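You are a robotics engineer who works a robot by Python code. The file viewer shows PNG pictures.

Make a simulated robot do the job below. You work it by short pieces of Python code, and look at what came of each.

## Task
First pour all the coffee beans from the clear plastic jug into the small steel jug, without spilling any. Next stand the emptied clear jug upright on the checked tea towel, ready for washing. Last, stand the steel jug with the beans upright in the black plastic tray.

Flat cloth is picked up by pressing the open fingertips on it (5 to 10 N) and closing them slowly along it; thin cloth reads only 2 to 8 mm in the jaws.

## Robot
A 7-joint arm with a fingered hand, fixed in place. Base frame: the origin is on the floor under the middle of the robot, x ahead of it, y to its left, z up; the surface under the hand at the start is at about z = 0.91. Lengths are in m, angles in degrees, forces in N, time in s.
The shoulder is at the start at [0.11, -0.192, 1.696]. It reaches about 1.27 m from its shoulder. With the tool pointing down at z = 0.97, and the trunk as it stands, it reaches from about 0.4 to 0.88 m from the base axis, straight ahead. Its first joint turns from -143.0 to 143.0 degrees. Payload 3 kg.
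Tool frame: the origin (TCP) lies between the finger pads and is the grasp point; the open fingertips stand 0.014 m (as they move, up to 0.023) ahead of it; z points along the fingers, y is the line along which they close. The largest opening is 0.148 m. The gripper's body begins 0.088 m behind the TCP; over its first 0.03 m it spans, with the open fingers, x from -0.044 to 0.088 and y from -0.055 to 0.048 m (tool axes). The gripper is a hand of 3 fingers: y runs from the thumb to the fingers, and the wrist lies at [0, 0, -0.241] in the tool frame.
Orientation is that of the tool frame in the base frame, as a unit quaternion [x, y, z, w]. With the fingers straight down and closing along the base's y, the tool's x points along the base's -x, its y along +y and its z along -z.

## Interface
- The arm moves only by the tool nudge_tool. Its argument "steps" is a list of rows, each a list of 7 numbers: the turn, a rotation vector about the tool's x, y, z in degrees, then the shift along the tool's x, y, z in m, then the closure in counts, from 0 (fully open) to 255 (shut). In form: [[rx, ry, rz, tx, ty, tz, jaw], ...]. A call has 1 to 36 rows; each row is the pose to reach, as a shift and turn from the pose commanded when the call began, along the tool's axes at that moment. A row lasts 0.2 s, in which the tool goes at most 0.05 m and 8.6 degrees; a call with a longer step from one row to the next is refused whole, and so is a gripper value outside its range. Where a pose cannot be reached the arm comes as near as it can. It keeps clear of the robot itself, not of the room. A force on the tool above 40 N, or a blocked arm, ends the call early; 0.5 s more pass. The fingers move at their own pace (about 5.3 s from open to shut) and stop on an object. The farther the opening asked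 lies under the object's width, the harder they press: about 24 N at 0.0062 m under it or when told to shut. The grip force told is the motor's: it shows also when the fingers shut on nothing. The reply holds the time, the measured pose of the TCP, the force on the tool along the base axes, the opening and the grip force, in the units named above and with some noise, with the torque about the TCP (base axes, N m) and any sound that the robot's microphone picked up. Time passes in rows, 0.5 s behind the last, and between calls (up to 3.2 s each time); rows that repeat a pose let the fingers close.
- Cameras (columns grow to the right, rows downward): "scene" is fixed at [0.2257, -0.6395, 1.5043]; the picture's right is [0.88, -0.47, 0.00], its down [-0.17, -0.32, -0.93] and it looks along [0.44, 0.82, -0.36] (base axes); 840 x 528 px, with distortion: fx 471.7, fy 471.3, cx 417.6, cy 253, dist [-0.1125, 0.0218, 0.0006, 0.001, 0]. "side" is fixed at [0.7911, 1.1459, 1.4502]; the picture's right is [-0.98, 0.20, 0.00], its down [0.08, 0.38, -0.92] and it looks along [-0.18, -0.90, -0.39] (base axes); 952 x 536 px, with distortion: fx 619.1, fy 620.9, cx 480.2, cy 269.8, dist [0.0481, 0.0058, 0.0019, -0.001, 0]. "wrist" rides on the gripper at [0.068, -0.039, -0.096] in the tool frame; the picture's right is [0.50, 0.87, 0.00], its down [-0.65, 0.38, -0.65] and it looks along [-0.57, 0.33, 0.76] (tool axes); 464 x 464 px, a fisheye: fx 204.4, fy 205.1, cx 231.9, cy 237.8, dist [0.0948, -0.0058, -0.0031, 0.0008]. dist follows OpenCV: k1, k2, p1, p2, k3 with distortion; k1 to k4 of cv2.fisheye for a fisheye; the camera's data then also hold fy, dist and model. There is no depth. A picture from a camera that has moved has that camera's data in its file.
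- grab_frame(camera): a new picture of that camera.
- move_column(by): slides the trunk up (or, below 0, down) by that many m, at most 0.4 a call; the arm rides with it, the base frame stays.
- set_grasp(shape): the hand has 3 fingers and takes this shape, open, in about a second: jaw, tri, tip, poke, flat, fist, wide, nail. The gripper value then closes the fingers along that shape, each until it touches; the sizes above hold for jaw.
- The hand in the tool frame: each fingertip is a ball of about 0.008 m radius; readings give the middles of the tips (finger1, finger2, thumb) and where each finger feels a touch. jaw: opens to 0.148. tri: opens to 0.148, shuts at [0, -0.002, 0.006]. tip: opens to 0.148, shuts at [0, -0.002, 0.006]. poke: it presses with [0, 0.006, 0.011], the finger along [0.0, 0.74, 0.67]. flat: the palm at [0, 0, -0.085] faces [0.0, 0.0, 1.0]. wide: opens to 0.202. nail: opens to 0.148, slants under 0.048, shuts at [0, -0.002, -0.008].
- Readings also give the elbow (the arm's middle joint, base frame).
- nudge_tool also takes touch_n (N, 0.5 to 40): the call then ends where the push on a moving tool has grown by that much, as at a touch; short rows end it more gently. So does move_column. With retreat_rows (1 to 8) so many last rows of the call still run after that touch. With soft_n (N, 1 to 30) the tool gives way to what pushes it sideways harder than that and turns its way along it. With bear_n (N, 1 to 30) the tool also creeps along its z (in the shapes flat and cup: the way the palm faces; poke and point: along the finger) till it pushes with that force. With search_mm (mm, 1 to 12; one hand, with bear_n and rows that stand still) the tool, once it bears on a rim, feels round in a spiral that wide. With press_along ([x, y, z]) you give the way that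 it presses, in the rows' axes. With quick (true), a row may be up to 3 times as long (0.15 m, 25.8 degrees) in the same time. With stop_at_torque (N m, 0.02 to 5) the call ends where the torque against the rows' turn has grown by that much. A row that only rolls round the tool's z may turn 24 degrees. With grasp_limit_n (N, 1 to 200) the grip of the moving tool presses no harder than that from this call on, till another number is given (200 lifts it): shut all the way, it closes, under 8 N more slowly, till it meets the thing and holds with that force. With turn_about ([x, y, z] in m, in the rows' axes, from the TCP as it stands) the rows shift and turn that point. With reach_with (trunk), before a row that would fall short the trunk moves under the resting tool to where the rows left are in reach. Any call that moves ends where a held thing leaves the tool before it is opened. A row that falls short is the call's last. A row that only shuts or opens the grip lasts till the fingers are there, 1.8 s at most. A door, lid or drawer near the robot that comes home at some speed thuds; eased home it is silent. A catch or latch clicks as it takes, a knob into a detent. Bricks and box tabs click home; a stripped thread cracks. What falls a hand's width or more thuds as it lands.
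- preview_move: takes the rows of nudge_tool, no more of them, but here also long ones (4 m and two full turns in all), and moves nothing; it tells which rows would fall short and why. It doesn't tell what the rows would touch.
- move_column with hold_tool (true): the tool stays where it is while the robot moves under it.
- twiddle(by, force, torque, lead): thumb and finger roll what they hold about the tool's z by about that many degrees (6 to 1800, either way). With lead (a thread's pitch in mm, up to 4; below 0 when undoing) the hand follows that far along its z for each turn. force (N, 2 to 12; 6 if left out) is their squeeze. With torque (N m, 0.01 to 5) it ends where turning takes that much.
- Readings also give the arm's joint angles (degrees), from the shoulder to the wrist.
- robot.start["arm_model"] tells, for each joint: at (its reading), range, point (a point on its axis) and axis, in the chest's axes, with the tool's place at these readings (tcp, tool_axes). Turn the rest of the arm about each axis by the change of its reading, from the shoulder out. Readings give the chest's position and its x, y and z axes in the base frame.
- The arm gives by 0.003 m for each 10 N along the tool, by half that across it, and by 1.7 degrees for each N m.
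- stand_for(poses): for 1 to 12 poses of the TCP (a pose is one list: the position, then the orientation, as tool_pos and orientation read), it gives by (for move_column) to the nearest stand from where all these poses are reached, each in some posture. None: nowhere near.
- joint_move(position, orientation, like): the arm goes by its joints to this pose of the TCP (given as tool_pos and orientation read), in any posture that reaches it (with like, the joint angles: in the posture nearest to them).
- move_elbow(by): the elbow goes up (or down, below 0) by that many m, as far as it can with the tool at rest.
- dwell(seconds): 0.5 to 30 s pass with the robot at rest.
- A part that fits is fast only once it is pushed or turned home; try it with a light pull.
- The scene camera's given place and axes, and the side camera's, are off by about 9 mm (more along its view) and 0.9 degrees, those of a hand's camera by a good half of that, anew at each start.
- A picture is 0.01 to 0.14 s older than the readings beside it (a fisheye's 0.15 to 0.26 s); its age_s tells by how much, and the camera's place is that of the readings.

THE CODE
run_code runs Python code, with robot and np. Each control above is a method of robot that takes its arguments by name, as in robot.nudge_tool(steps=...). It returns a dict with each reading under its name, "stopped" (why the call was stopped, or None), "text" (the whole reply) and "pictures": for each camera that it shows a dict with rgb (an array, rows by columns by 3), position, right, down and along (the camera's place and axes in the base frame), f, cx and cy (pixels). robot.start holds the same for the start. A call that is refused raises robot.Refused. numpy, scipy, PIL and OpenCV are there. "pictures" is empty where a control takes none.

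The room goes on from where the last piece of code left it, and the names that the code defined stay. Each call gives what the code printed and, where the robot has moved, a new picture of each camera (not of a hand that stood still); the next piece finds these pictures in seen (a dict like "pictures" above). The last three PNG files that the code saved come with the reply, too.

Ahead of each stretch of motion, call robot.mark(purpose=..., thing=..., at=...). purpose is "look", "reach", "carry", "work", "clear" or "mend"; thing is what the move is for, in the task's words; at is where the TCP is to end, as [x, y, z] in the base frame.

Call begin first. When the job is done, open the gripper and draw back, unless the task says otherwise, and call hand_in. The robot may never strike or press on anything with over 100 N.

Request:
begin()

```text
The code runs in /workdir/runs/start0.
time_s: 0.0
tool_pos: [0.6435, 0.3949, 1.2919]
orientation: [0.0, 1.0, -0.001, 0.0]
ft_force: [0.9, 0.5, -0.4]
torque: [-0.01, 0.01, 0.04]
gripper_width: 0.1479
grasp_force: 0.1
shape: jaw
fingertips: [[0.0709, 0.041, 0.006], [-0.0714, 0.0409, 0.0062], [-0.0005, -0.082, 0.0057]]
joint angles: [-10.9, 36.0, -25.0, -1.5, 13.8, -31.9, -29.1]
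elbow: [0.5137, 0.1687, 1.6198]
trunk travel left (down, up): [-0.814, 0.076]
chest position: [0.0026, 0.0005, 1.6108]
chest axes: [[1.0, 0.0, -0.0019], [0.0, 1.0, -0.0002], [0.0019, 0.0002, 1.0]]
at 0 s; pictures: scene, wrist, side
```

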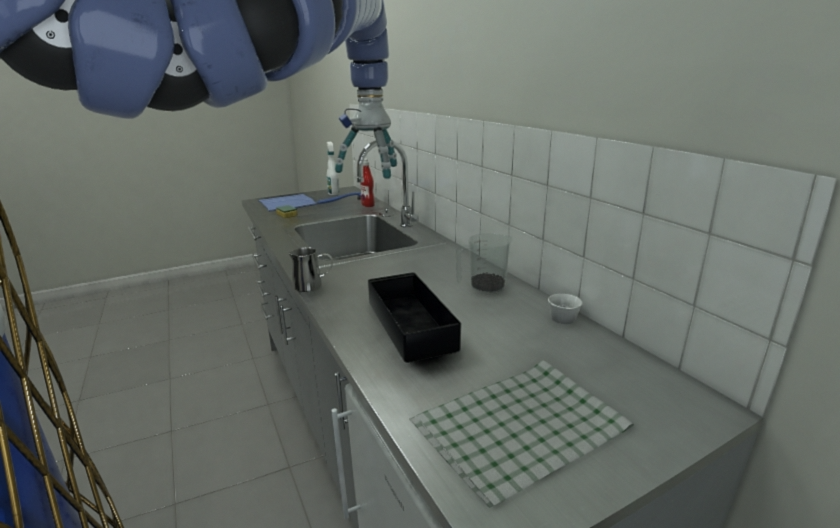

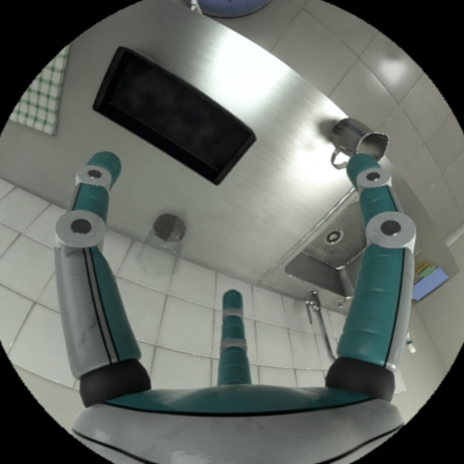

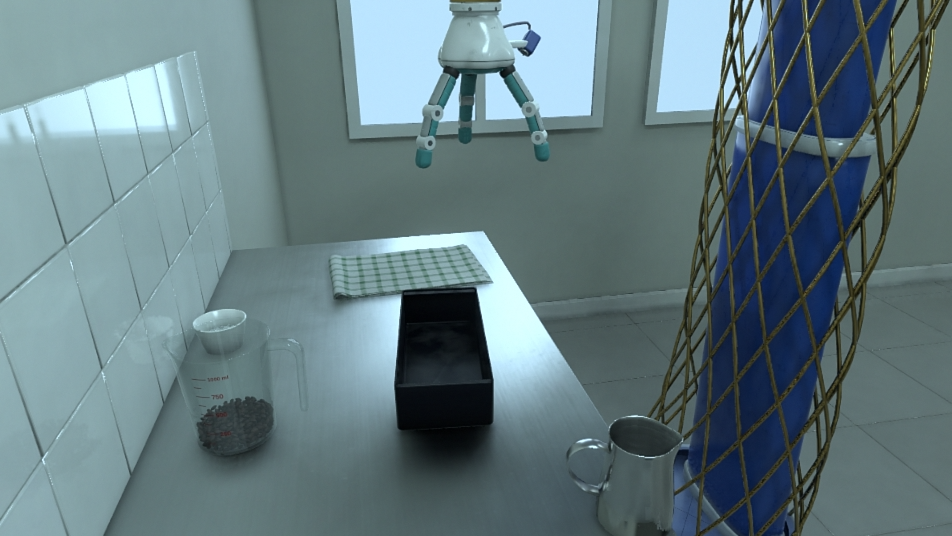

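```python
from PIL import Image
import cv2, json
S=robot.start
for k,v in S.items():
    if k!='pictures': print(k, v)
for k,p in S['pictures'].items():
    print(k,{a:b for a,b in p.items() if a!='rgb'})
def crop(p,box,s,name):
    im=Image.fromarray(p['rgb']).crop(box); im=im.resize((im.width*s,im.height*s),Image.BICUBIC); im.save(name)
P0=S['pictures']
crop(P0['side'],(140,290,330,470),6,'a.png')
crop(P0['side'],(550,390,710,536),6,'b.png')
crop(P0['scene'],(430,210,600,340),7,'c.png')
```

```text
stopped None
text time_s: 0.0
tool_pos: [0.6435, 0.3949, 1.2919]
orientation: [0.0, 1.0, -0.001, 0.0]
ft_force: [0.9, 0.5, -0.4]
torque: [-0.01, 0.01, 0.04]
gripper_width: 0.1479
grasp_force: 0.1
shape: jaw
fingertips: [[0.0709, 0.041, 0.006], [-0.0714, 0.0409, 0.0062], [-0.0005, -0.082, 0.0057]]
joint angles: [-10.9, 36.0, -25.0, -1.5, 13.8, -31.9, -29.1]
elbow: [0.5137, 0.1687, 1.6198]
trunk travel left (down, up): [-0.814, 0.076]
chest position: [0.0026, 0.0005, 1.6108]
chest axes: [[1.0, 0.0, -0.0019], [0.0, 1.0, -0.0002], [0.0019, 0.0002, 1.0]]
time_s 0.0
tool_pos [0.6435, 0.3949, 1.2919]
orientation [0.0, 1.0, -0.001, 0.0]
ft_force [0.9, 0.5, -0.4]
torque [-0.01, 0.01, 0.04]
gripper_width 0.1479
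grasp_force 0.1
shape jaw
fingertips [[0.0709, 0.041, 0.006], [-0.0714, 0.0409, 0.0062], [-0.0005, -0.082, 0.0057]]
joint angles [-10.9, 36.0, -25.0, -1.5, 13.8, -31.9, -29.1]
elbow [0.5137, 0.1687, 1.6198]
trunk travel left (down, up) [-0.814, 0.076]
chest position [0.0026, 0.0005, 1.6108]
chest axes [[1.0, 0.0, -0.0019], [0.0, 1.0, -0.0002], [0.0019, 0.0002, 1.0]]
arm_model {'at': [-10.9, 36.02, -24.99, -1.46, 13.76, -31.94, -29.11], 'range': [[-141.0, 141.0], [-24.0, 37.0], [-36.0, 36.0], [-17.0, 37.0], [-164.0, 164.0], [-39.0, 39.0], [-172.0, 172.0]], 'point': [[0.1069, -0.1923, 0.0852], [0.2274, -0.1691, -0.0884], [0.3625, -0.1089, -0.0411], [0.5109, 0.1676, 0.011], [0.5494, 0.2367, 0.0192], [0.6377, 0.3948, -0.0762], [0.6379, 0.3948, -0.1362]], 'axis': [[0.0019, 0.0002, -1.0], [0.5675, -2.9458, 0.0005], [0.6125, 0.1177, -1.9003], [3.3445, -1.975, 0.9557], [0.4839, 0.8691, 0.1026], [2.6207, -1.46, 0.0072], [0.0028, 0.0001, -1.0]], 'slides': [False, False, False, False, False, False, False], 'tcp': [0.6384, 0.3948, -0.3169], 'tool_axes': [[-1.0, 0.0002, -0.0028], [0.0002, 1.0, 0.0001], [0.0028, 0.0001, -1.0]]}
scene {'position': array([ 0.2257, -0.6395,  1.5043]), 'right': array([ 0.88  , -0.4749,  0.    ]), 'down': array([-0.1701, -0.3153, -0.9336]), 'along': array([ 0.4434,  0.8216, -0.3583]), 'f': 471.7, 'cx': 417.6, 'cy': 253.0, 'fy': 471.3, 'dist': array([-0.1125,  0.0218,  0.0006,  0.001 ,  0.    ]), 'model': 'radial', 'age_s': 0.095}
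wrist {'position': array([0.5749, 0.3567, 1.3879]), 'right': array([-5.018e-01,  8.649e-01, -8.000e-04]), 'down': array([0.6542, 0.3801, 0.6539]), 'along': array([ 0.5659,  0.3277, -0.7566]), 'f': 204.4, 'cx': 231.9, 'cy': 237.8, 'fy': 205.1, 'dist': array([ 0.0948, -0.0058, -0.0031,  0.0008]), 'model': 'fisheye', 'age_s': 0.178}
side {'position': array([0.7911, 1.1459, 1.4502]), 'right': array([-0.9803,  0.1977,  0.    ]), 'down': array([ 0.0771,  0.3822, -0.9209]), 'along': array([-0.1821, -0.9027, -0.3899]), 'f': 619.1, 'cx': 480.2, 'cy': 269.8, 'fy': 620.9, 'dist': array([ 0.0481,  0.0058,  0.0019, -0.001 ,  0.    ]), 'model': 'radial', 'age_s': 0.072}
at 0 s; pictures: a.png, b.png, c.png
```

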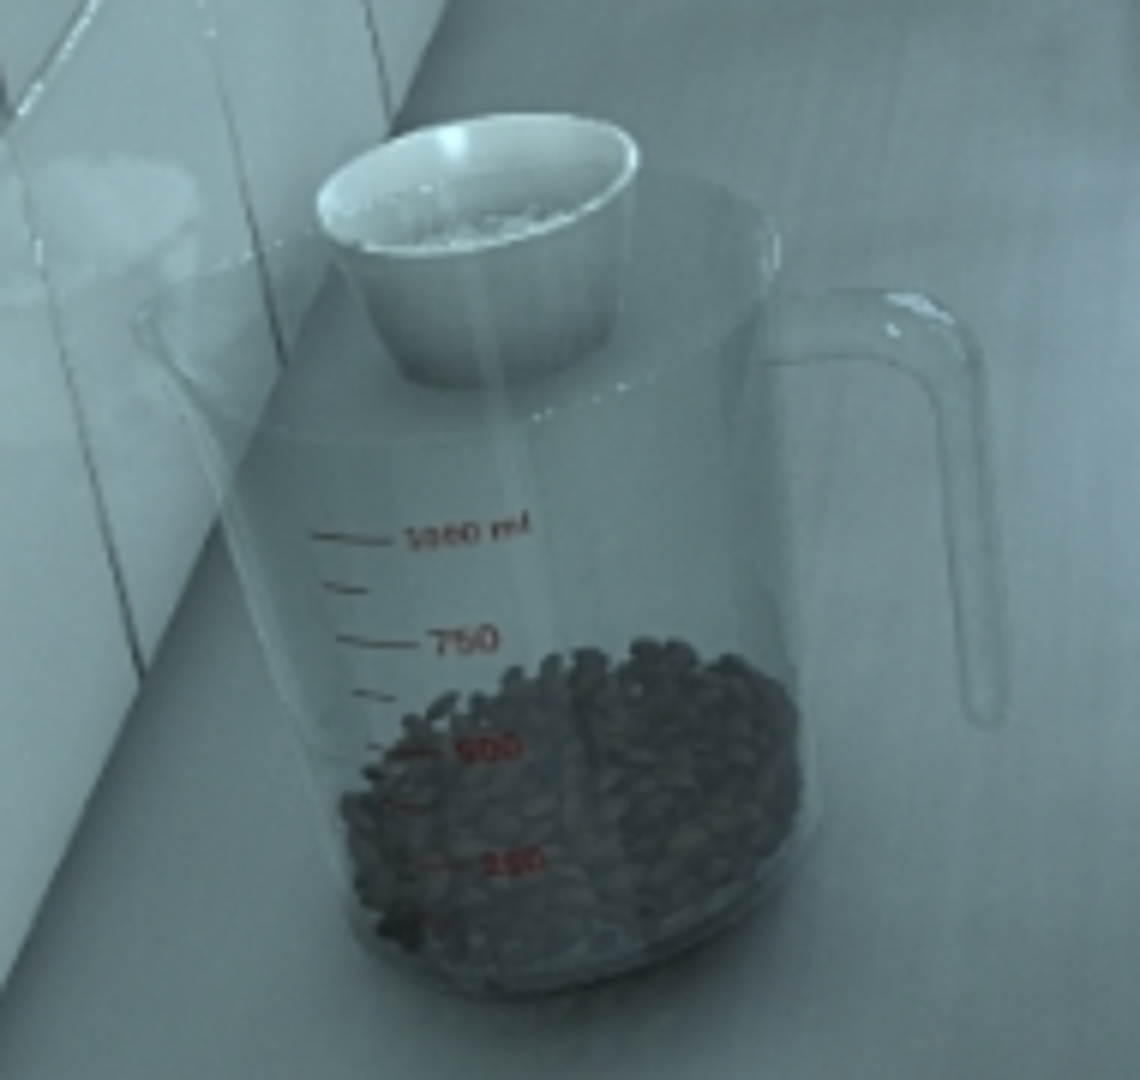

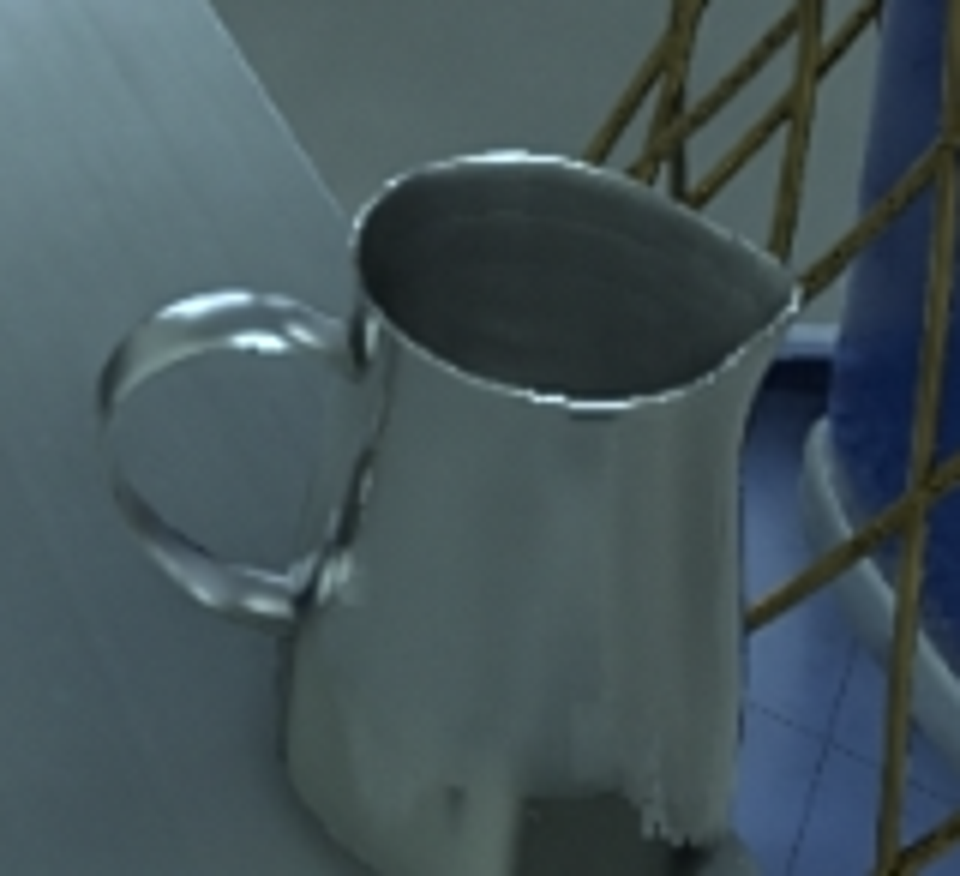

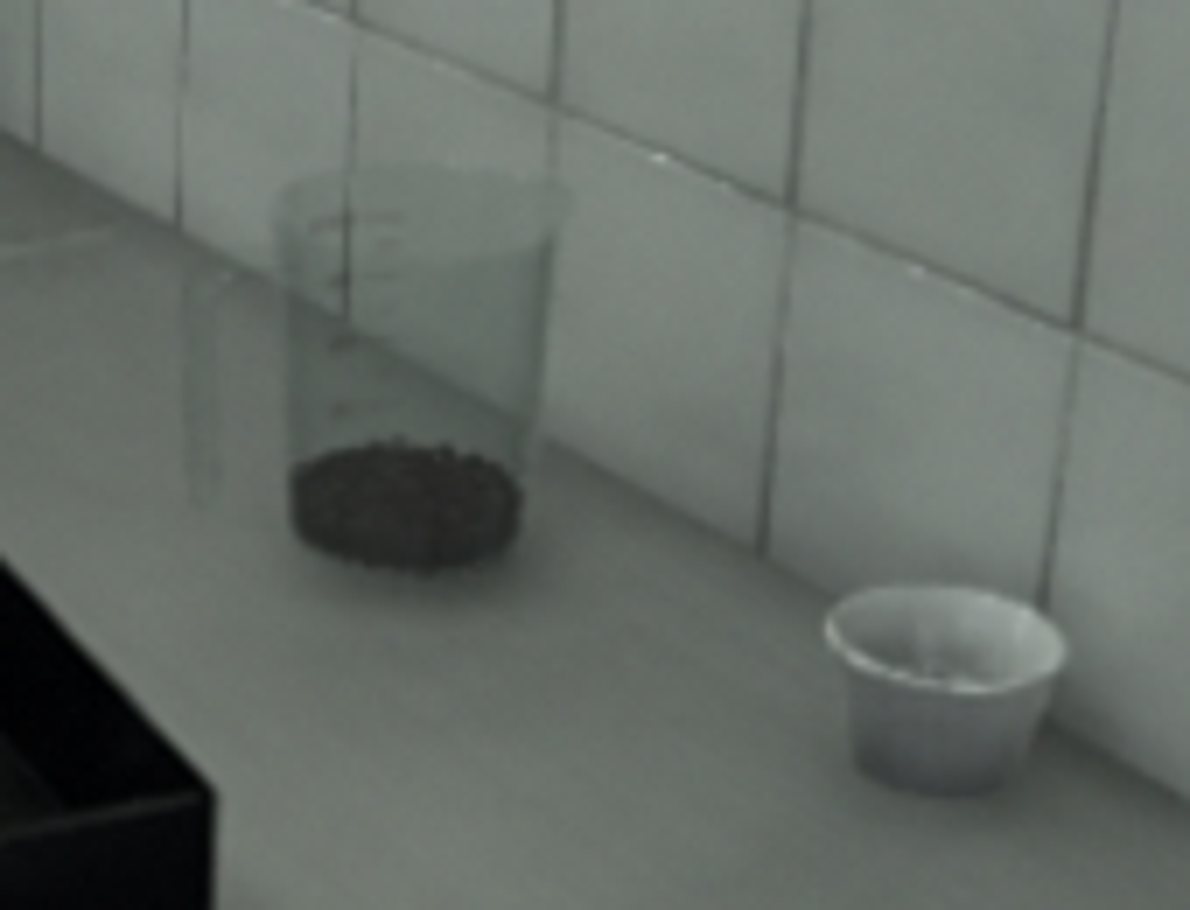

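```python
from scipy.spatial.transform import Rotation as Rot
from scipy.optimize import least_squares
def avg(cam,n=8):
    fr=[robot.grab_frame(camera=cam) for i in range(n)]
    ps=[f['pictures'][cam] for f in fr]
    p=dict(ps[-1]); p['rgb']=np.clip(np.mean([q['rgb'].astype(float) for q in ps],0)+.5,0,255).astype(np.uint8)
    return p
A0={c:avg(c) for c in ['scene','side','wrist']}
def proj(p,X):
    X=np.atleast_2d(np.array(X,float))-p['position']
    c=np.stack([X@p['right'],X@p['down'],X@p['along']],1)
    d=p['dist']
    if p['model']=='fisheye':
        r=np.hypot(c[:,0],c[:,1]); th=np.arctan2(r,c[:,2])
        td=th*(1+d[0]*th**2+d[1]*th**4+d[2]*th**6+d[3]*th**8)
        x=c[:,0]/r*td; y=c[:,1]/r*td
    else:
        a=c[:,0]/c[:,2]; b=c[:,1]/c[:,2]; r2=a*a+b*b
        k=1+d[0]*r2+d[1]*r2**2+d[4]*r2**3
        x=a*k+2*d[2]*a*b+d[3]*(r2+2*a*a); y=b*k+d[2]*(r2+2*b*b)+2*d[3]*a*b
    return np.stack([p['f']*x+p['cx'],p['fy']*y+p['cy']],1)
def ray(p,uv):
    K=np.array([[p['f'],0,p['cx']],[0,p['fy'],p['cy']],[0,0,1]])
    if p['model']=='fisheye':
        x=(uv[0]-p['cx'])/p['f']; y=(uv[1]-p['cy'])/p['fy']; td=np.hypot(x,y); d=p['dist']
        th=td
        for i in range(40): th=td/(1+d[0]*th**2+d[1]*th**4+d[2]*th**6+d[3]*th**8)
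        c=np.array([x/td*np.sin(th),y/td*np.sin(th),np.cos(th)])
    else:
        u=cv2.undistortPointsIter(np.array([[uv]],float),K,np.array(p['dist']),None,None,(3,50,1e-9))[0,0]; c=np.array([u[0],u[1],1])
    v=c[0]*p['right']+c[1]*p['down']+c[2]*p['along']
    return v/np.linalg.norm(v)
def onz(p,uv,z):
    v=ray(p,uv); return p['position']+v*(z-p['position'][2])/v[2]
def tri(obs):
    A=np.zeros((3,3));b=np.zeros(3)
    for p,uv in obs:
        v=ray(p,uv);M=np.eye(3)-np.outer(v,v);A+=M;b+=M@p['position']
    X=np.linalg.solve(A,b)
    return X,[np.round(proj(p,X)[0]-uv,1) for p,uv in obs]
from PIL import ImageDraw
def crop(p,box,s,name,pts=None,lines=None,enh=False,gamma=None,grid=True):
    a=p['rgb'][box[1]:box[3],box[0]:box[2]].astype(float)
    if enh:
        lo,hi=np.percentile(a,(1,99.5)) if enh is True else enh
        a=np.clip((a-lo)/(hi-lo),0,1)*255
    if gamma: a=255*(a/255)**gamma
    im=Image.fromarray(a.astype(np.uint8)); im=im.resize((im.width*s,im.height*s),Image.BICUBIC)
    d=ImageDraw.Draw(im)
    T=lambda u:((u[0]-box[0]+.5)*s,(u[1]-box[1]+.5)*s)
    if grid:
        st=10 if s>=5 else 50
        for u in range((box[0]//st+1)*st,box[2],st):
            x=T((u,0))[0]; d.line([(x,0),(x,8)],fill='yellow'); d.text((x-8,9),str(u),fill='yellow')
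        for v in range((box[1]//st+1)*st,box[3],st):
            y=T((0,v))[1]; d.line([(0,y),(8,y)],fill='yellow'); d.text((10,y-5),str(v),fill='yellow')
    if lines is not None:
        for L in lines: d.line([T(u) for u in proj(p,L)],fill=(255,0,255),width=1)
    if pts is not None:
        for u in proj(p,pts):
            x,y=T(u); d.ellipse([x-2,y-2,x+2,y+2],fill='red')
    im.save(name)
def pose(r): return np.array(r['tool_pos']),Rot.from_quat(r['orientation'])
p0,R0=pose(S)
tips=p0+R0.apply(np.array(S['fingertips']))
crop(A0['side'],(400,0,570,180),6,'a.png',pts=tips)
crop(A0['scene'],(320,80,420,190),9,'b.png',pts=tips)
crop(A0['wrist'],(0,0,464,464),3,'c.png',pts=tips)
print(robot.grab_frame(camera='side')['text'])
```

```text
taken
at 0 s; pictures: a.png, b.png, c.png
```

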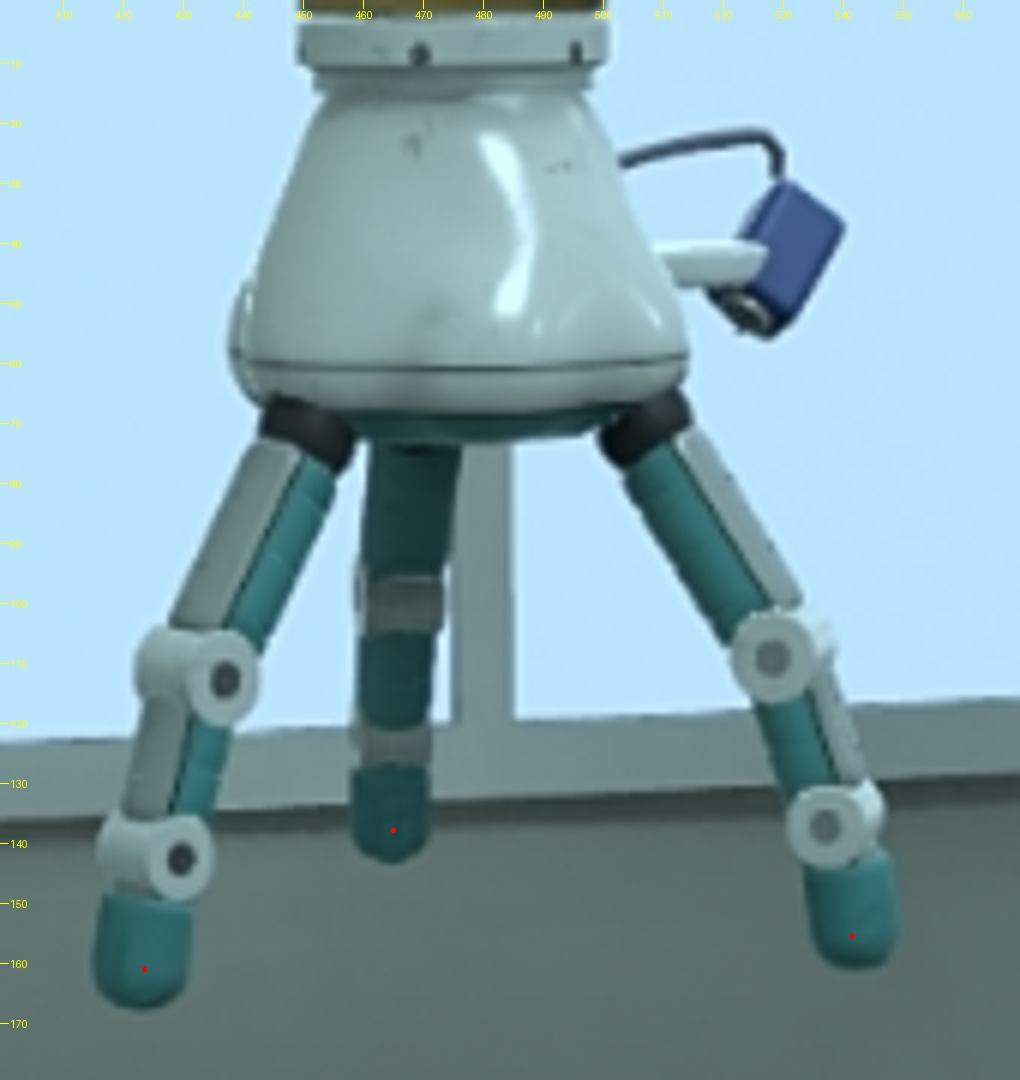

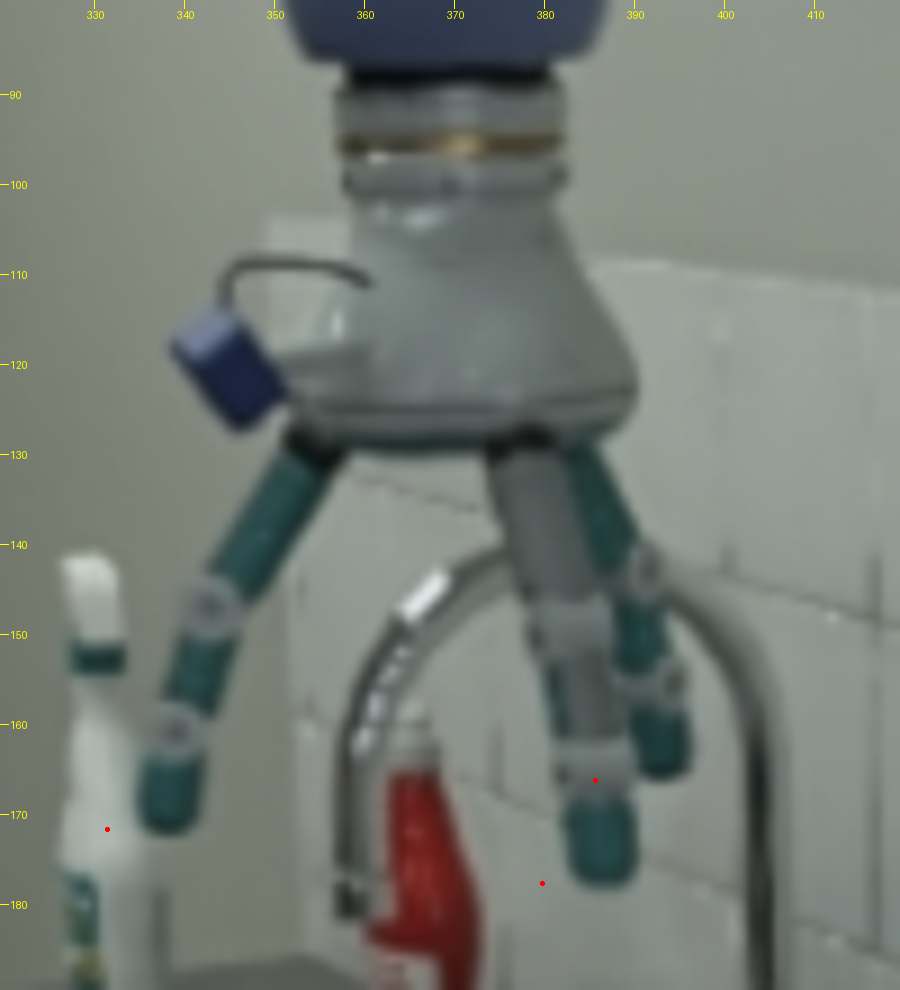

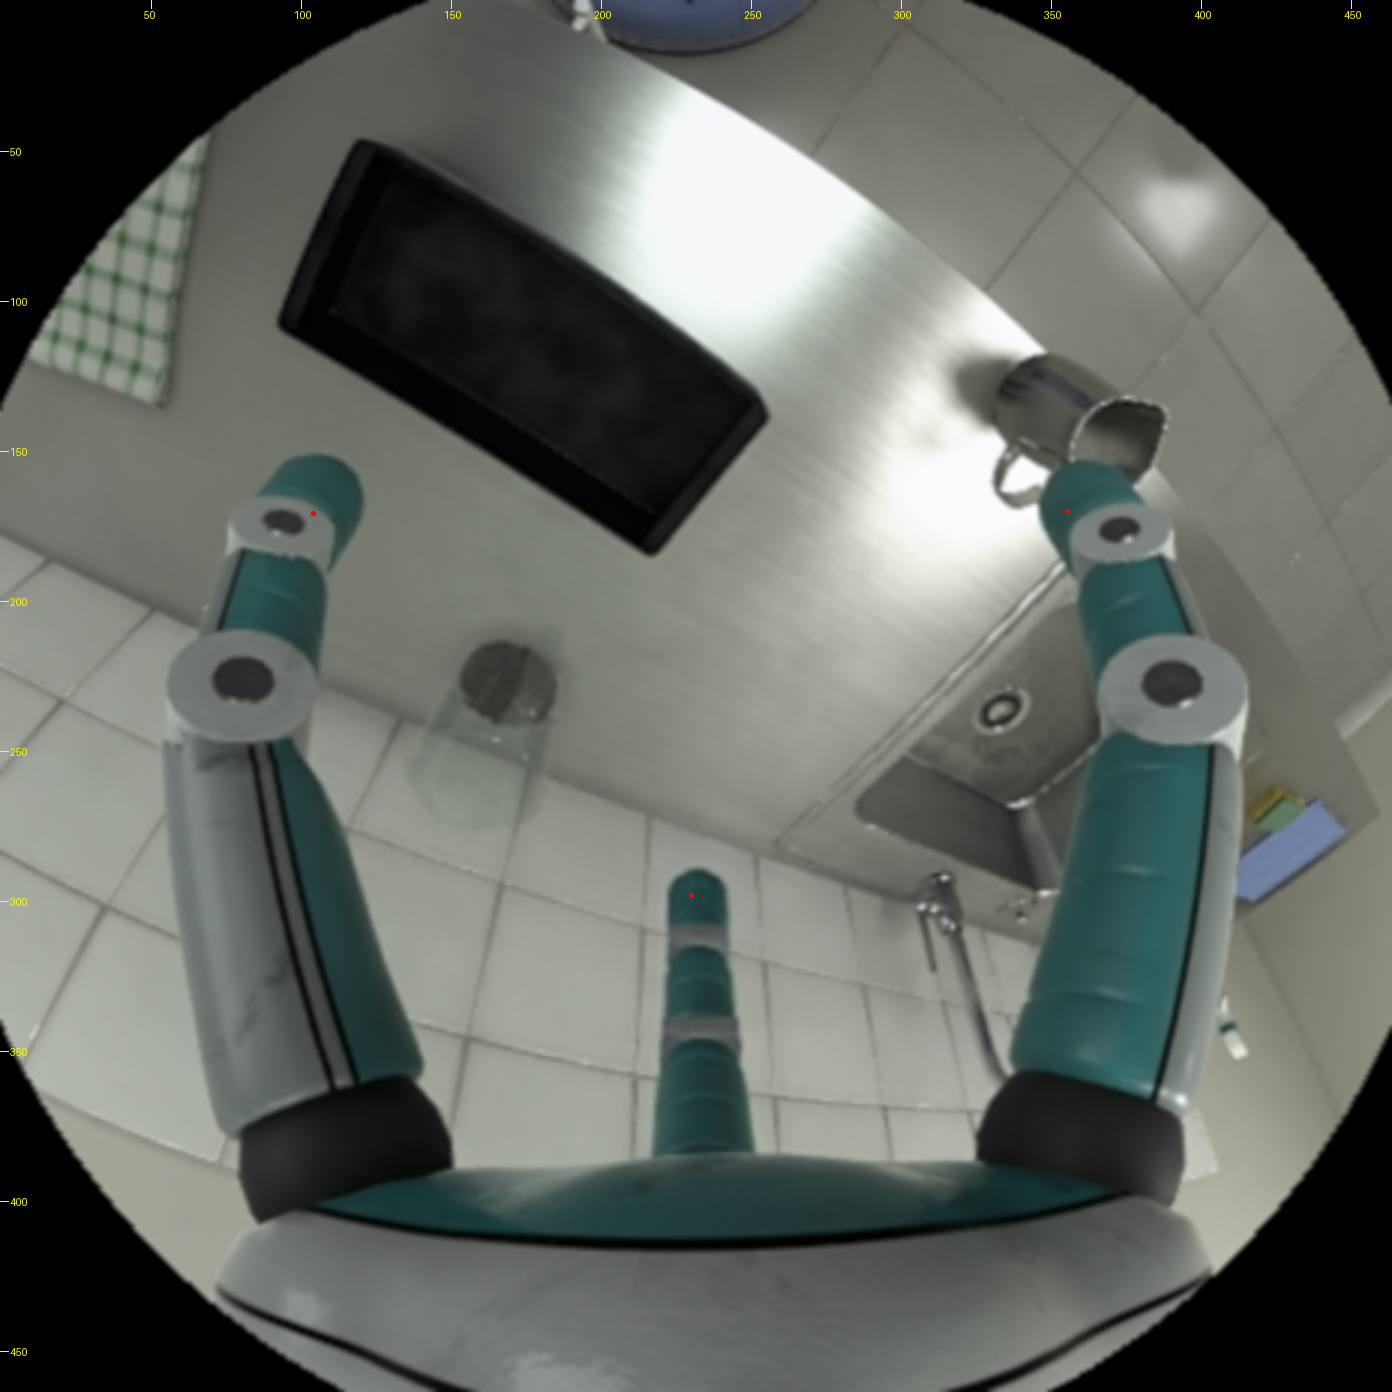

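```python
crop(A0['side'],(310,220,520,440),6,'a.png',gamma=0.6)
crop(A0['scene'],(350,255,660,515),5,'b.png',gamma=0.6)
crop(A0['scene'],(275,230,350,305),14,'c.png',gamma=0.7)
```

```text
at 0 s; pictures: a.png, b.png, c.png
```

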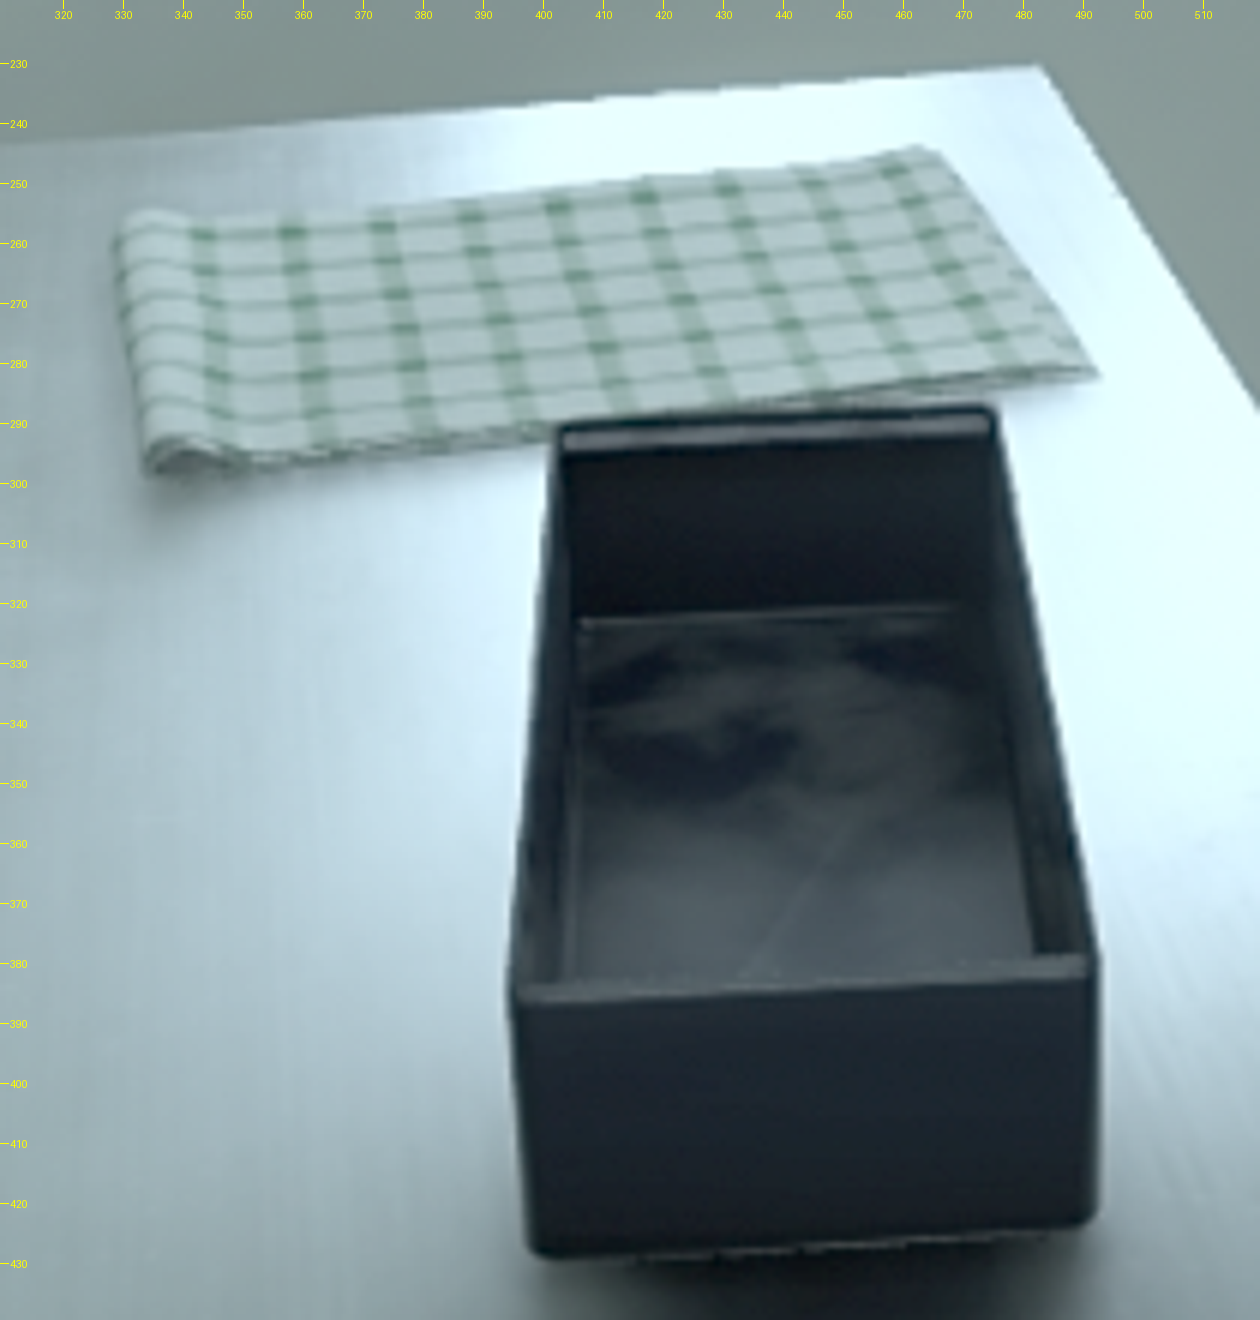

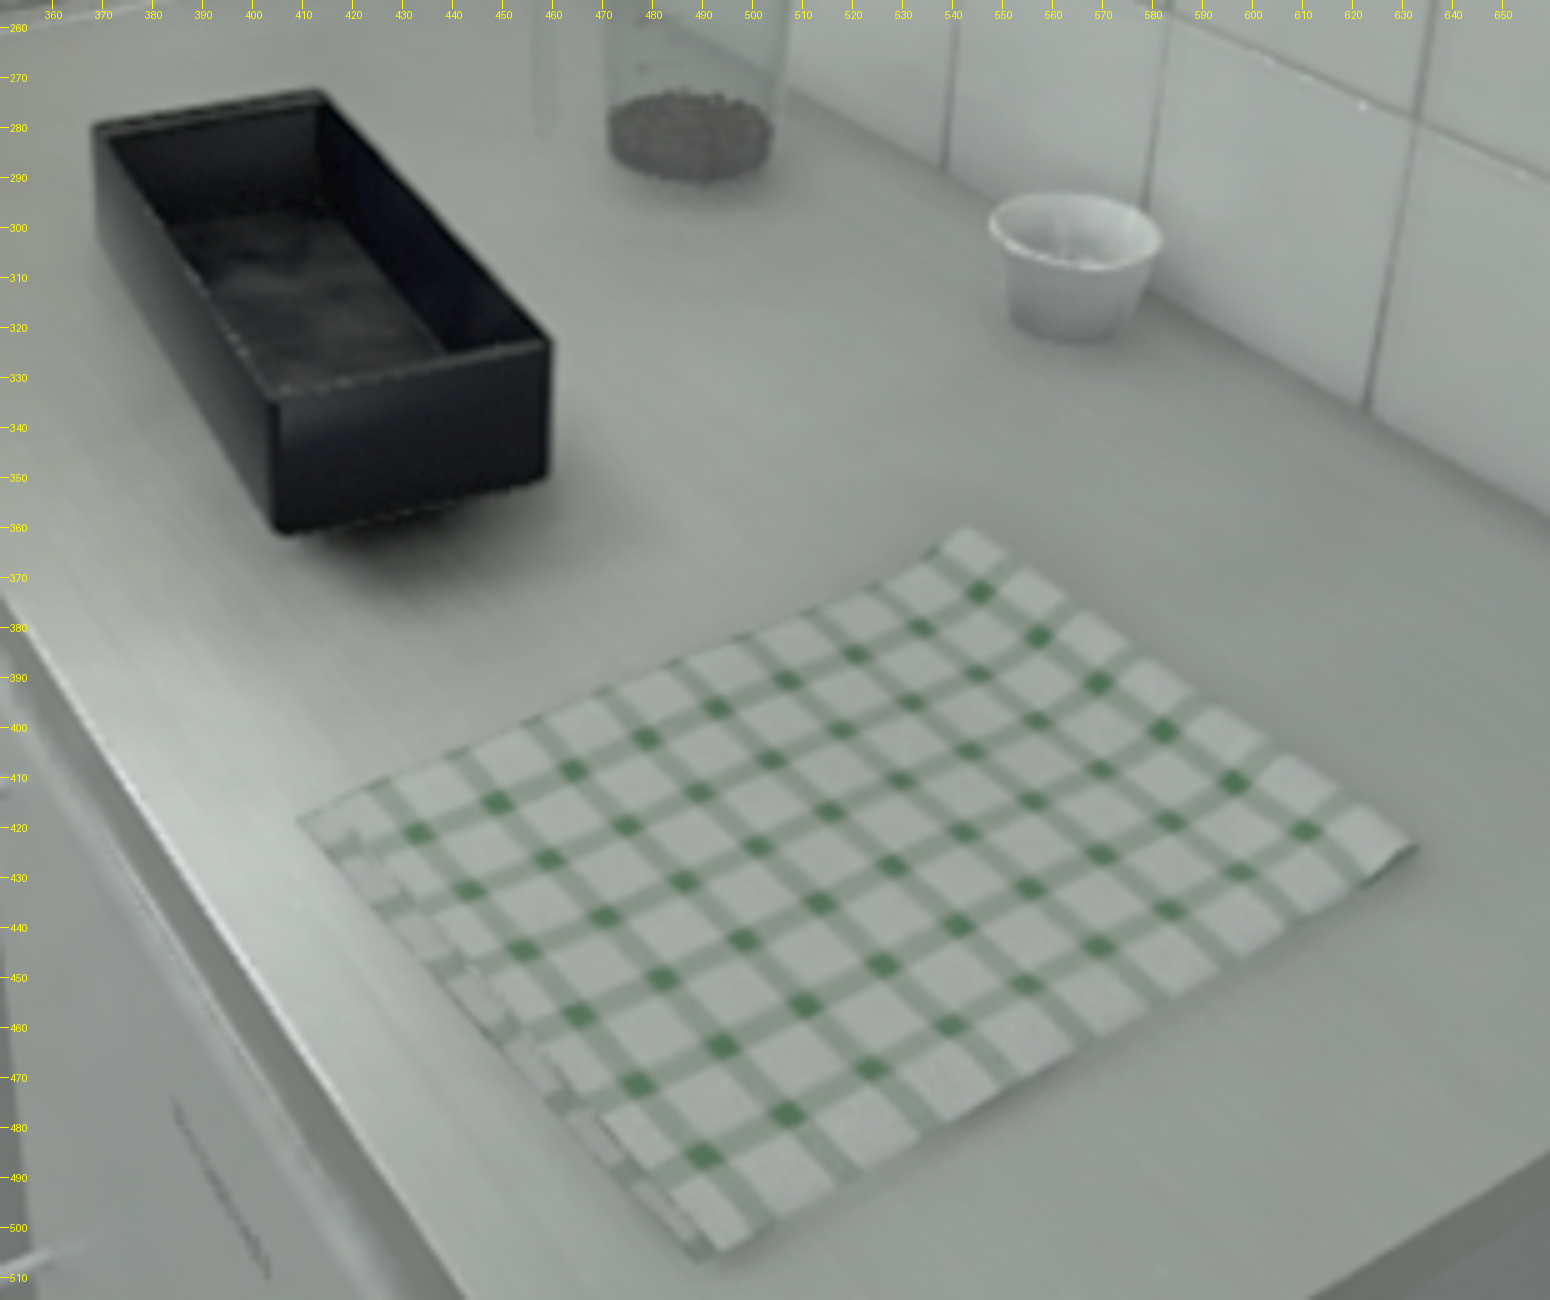

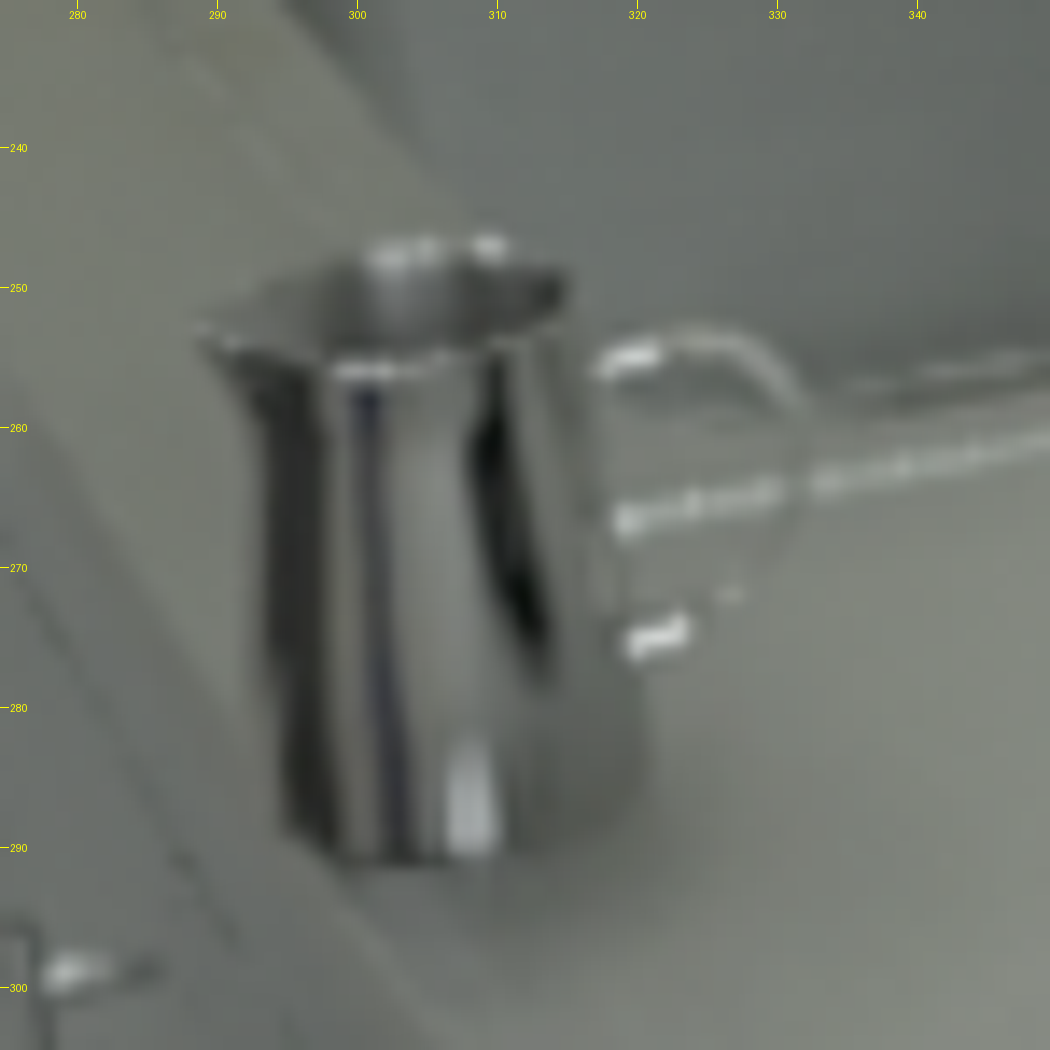

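```python
crop(A0['wrist'],(0,30,270,300),5,'a.png',gamma=0.7)
crop(A0['side'],(0,30,300,536),3,'b.png',gamma=0.9)
crop(A0['scene'],(380,90,840,450),3,'c.png',gamma=0.8)
```

```text
at 0 s; pictures: a.png, b.png, c.png
```

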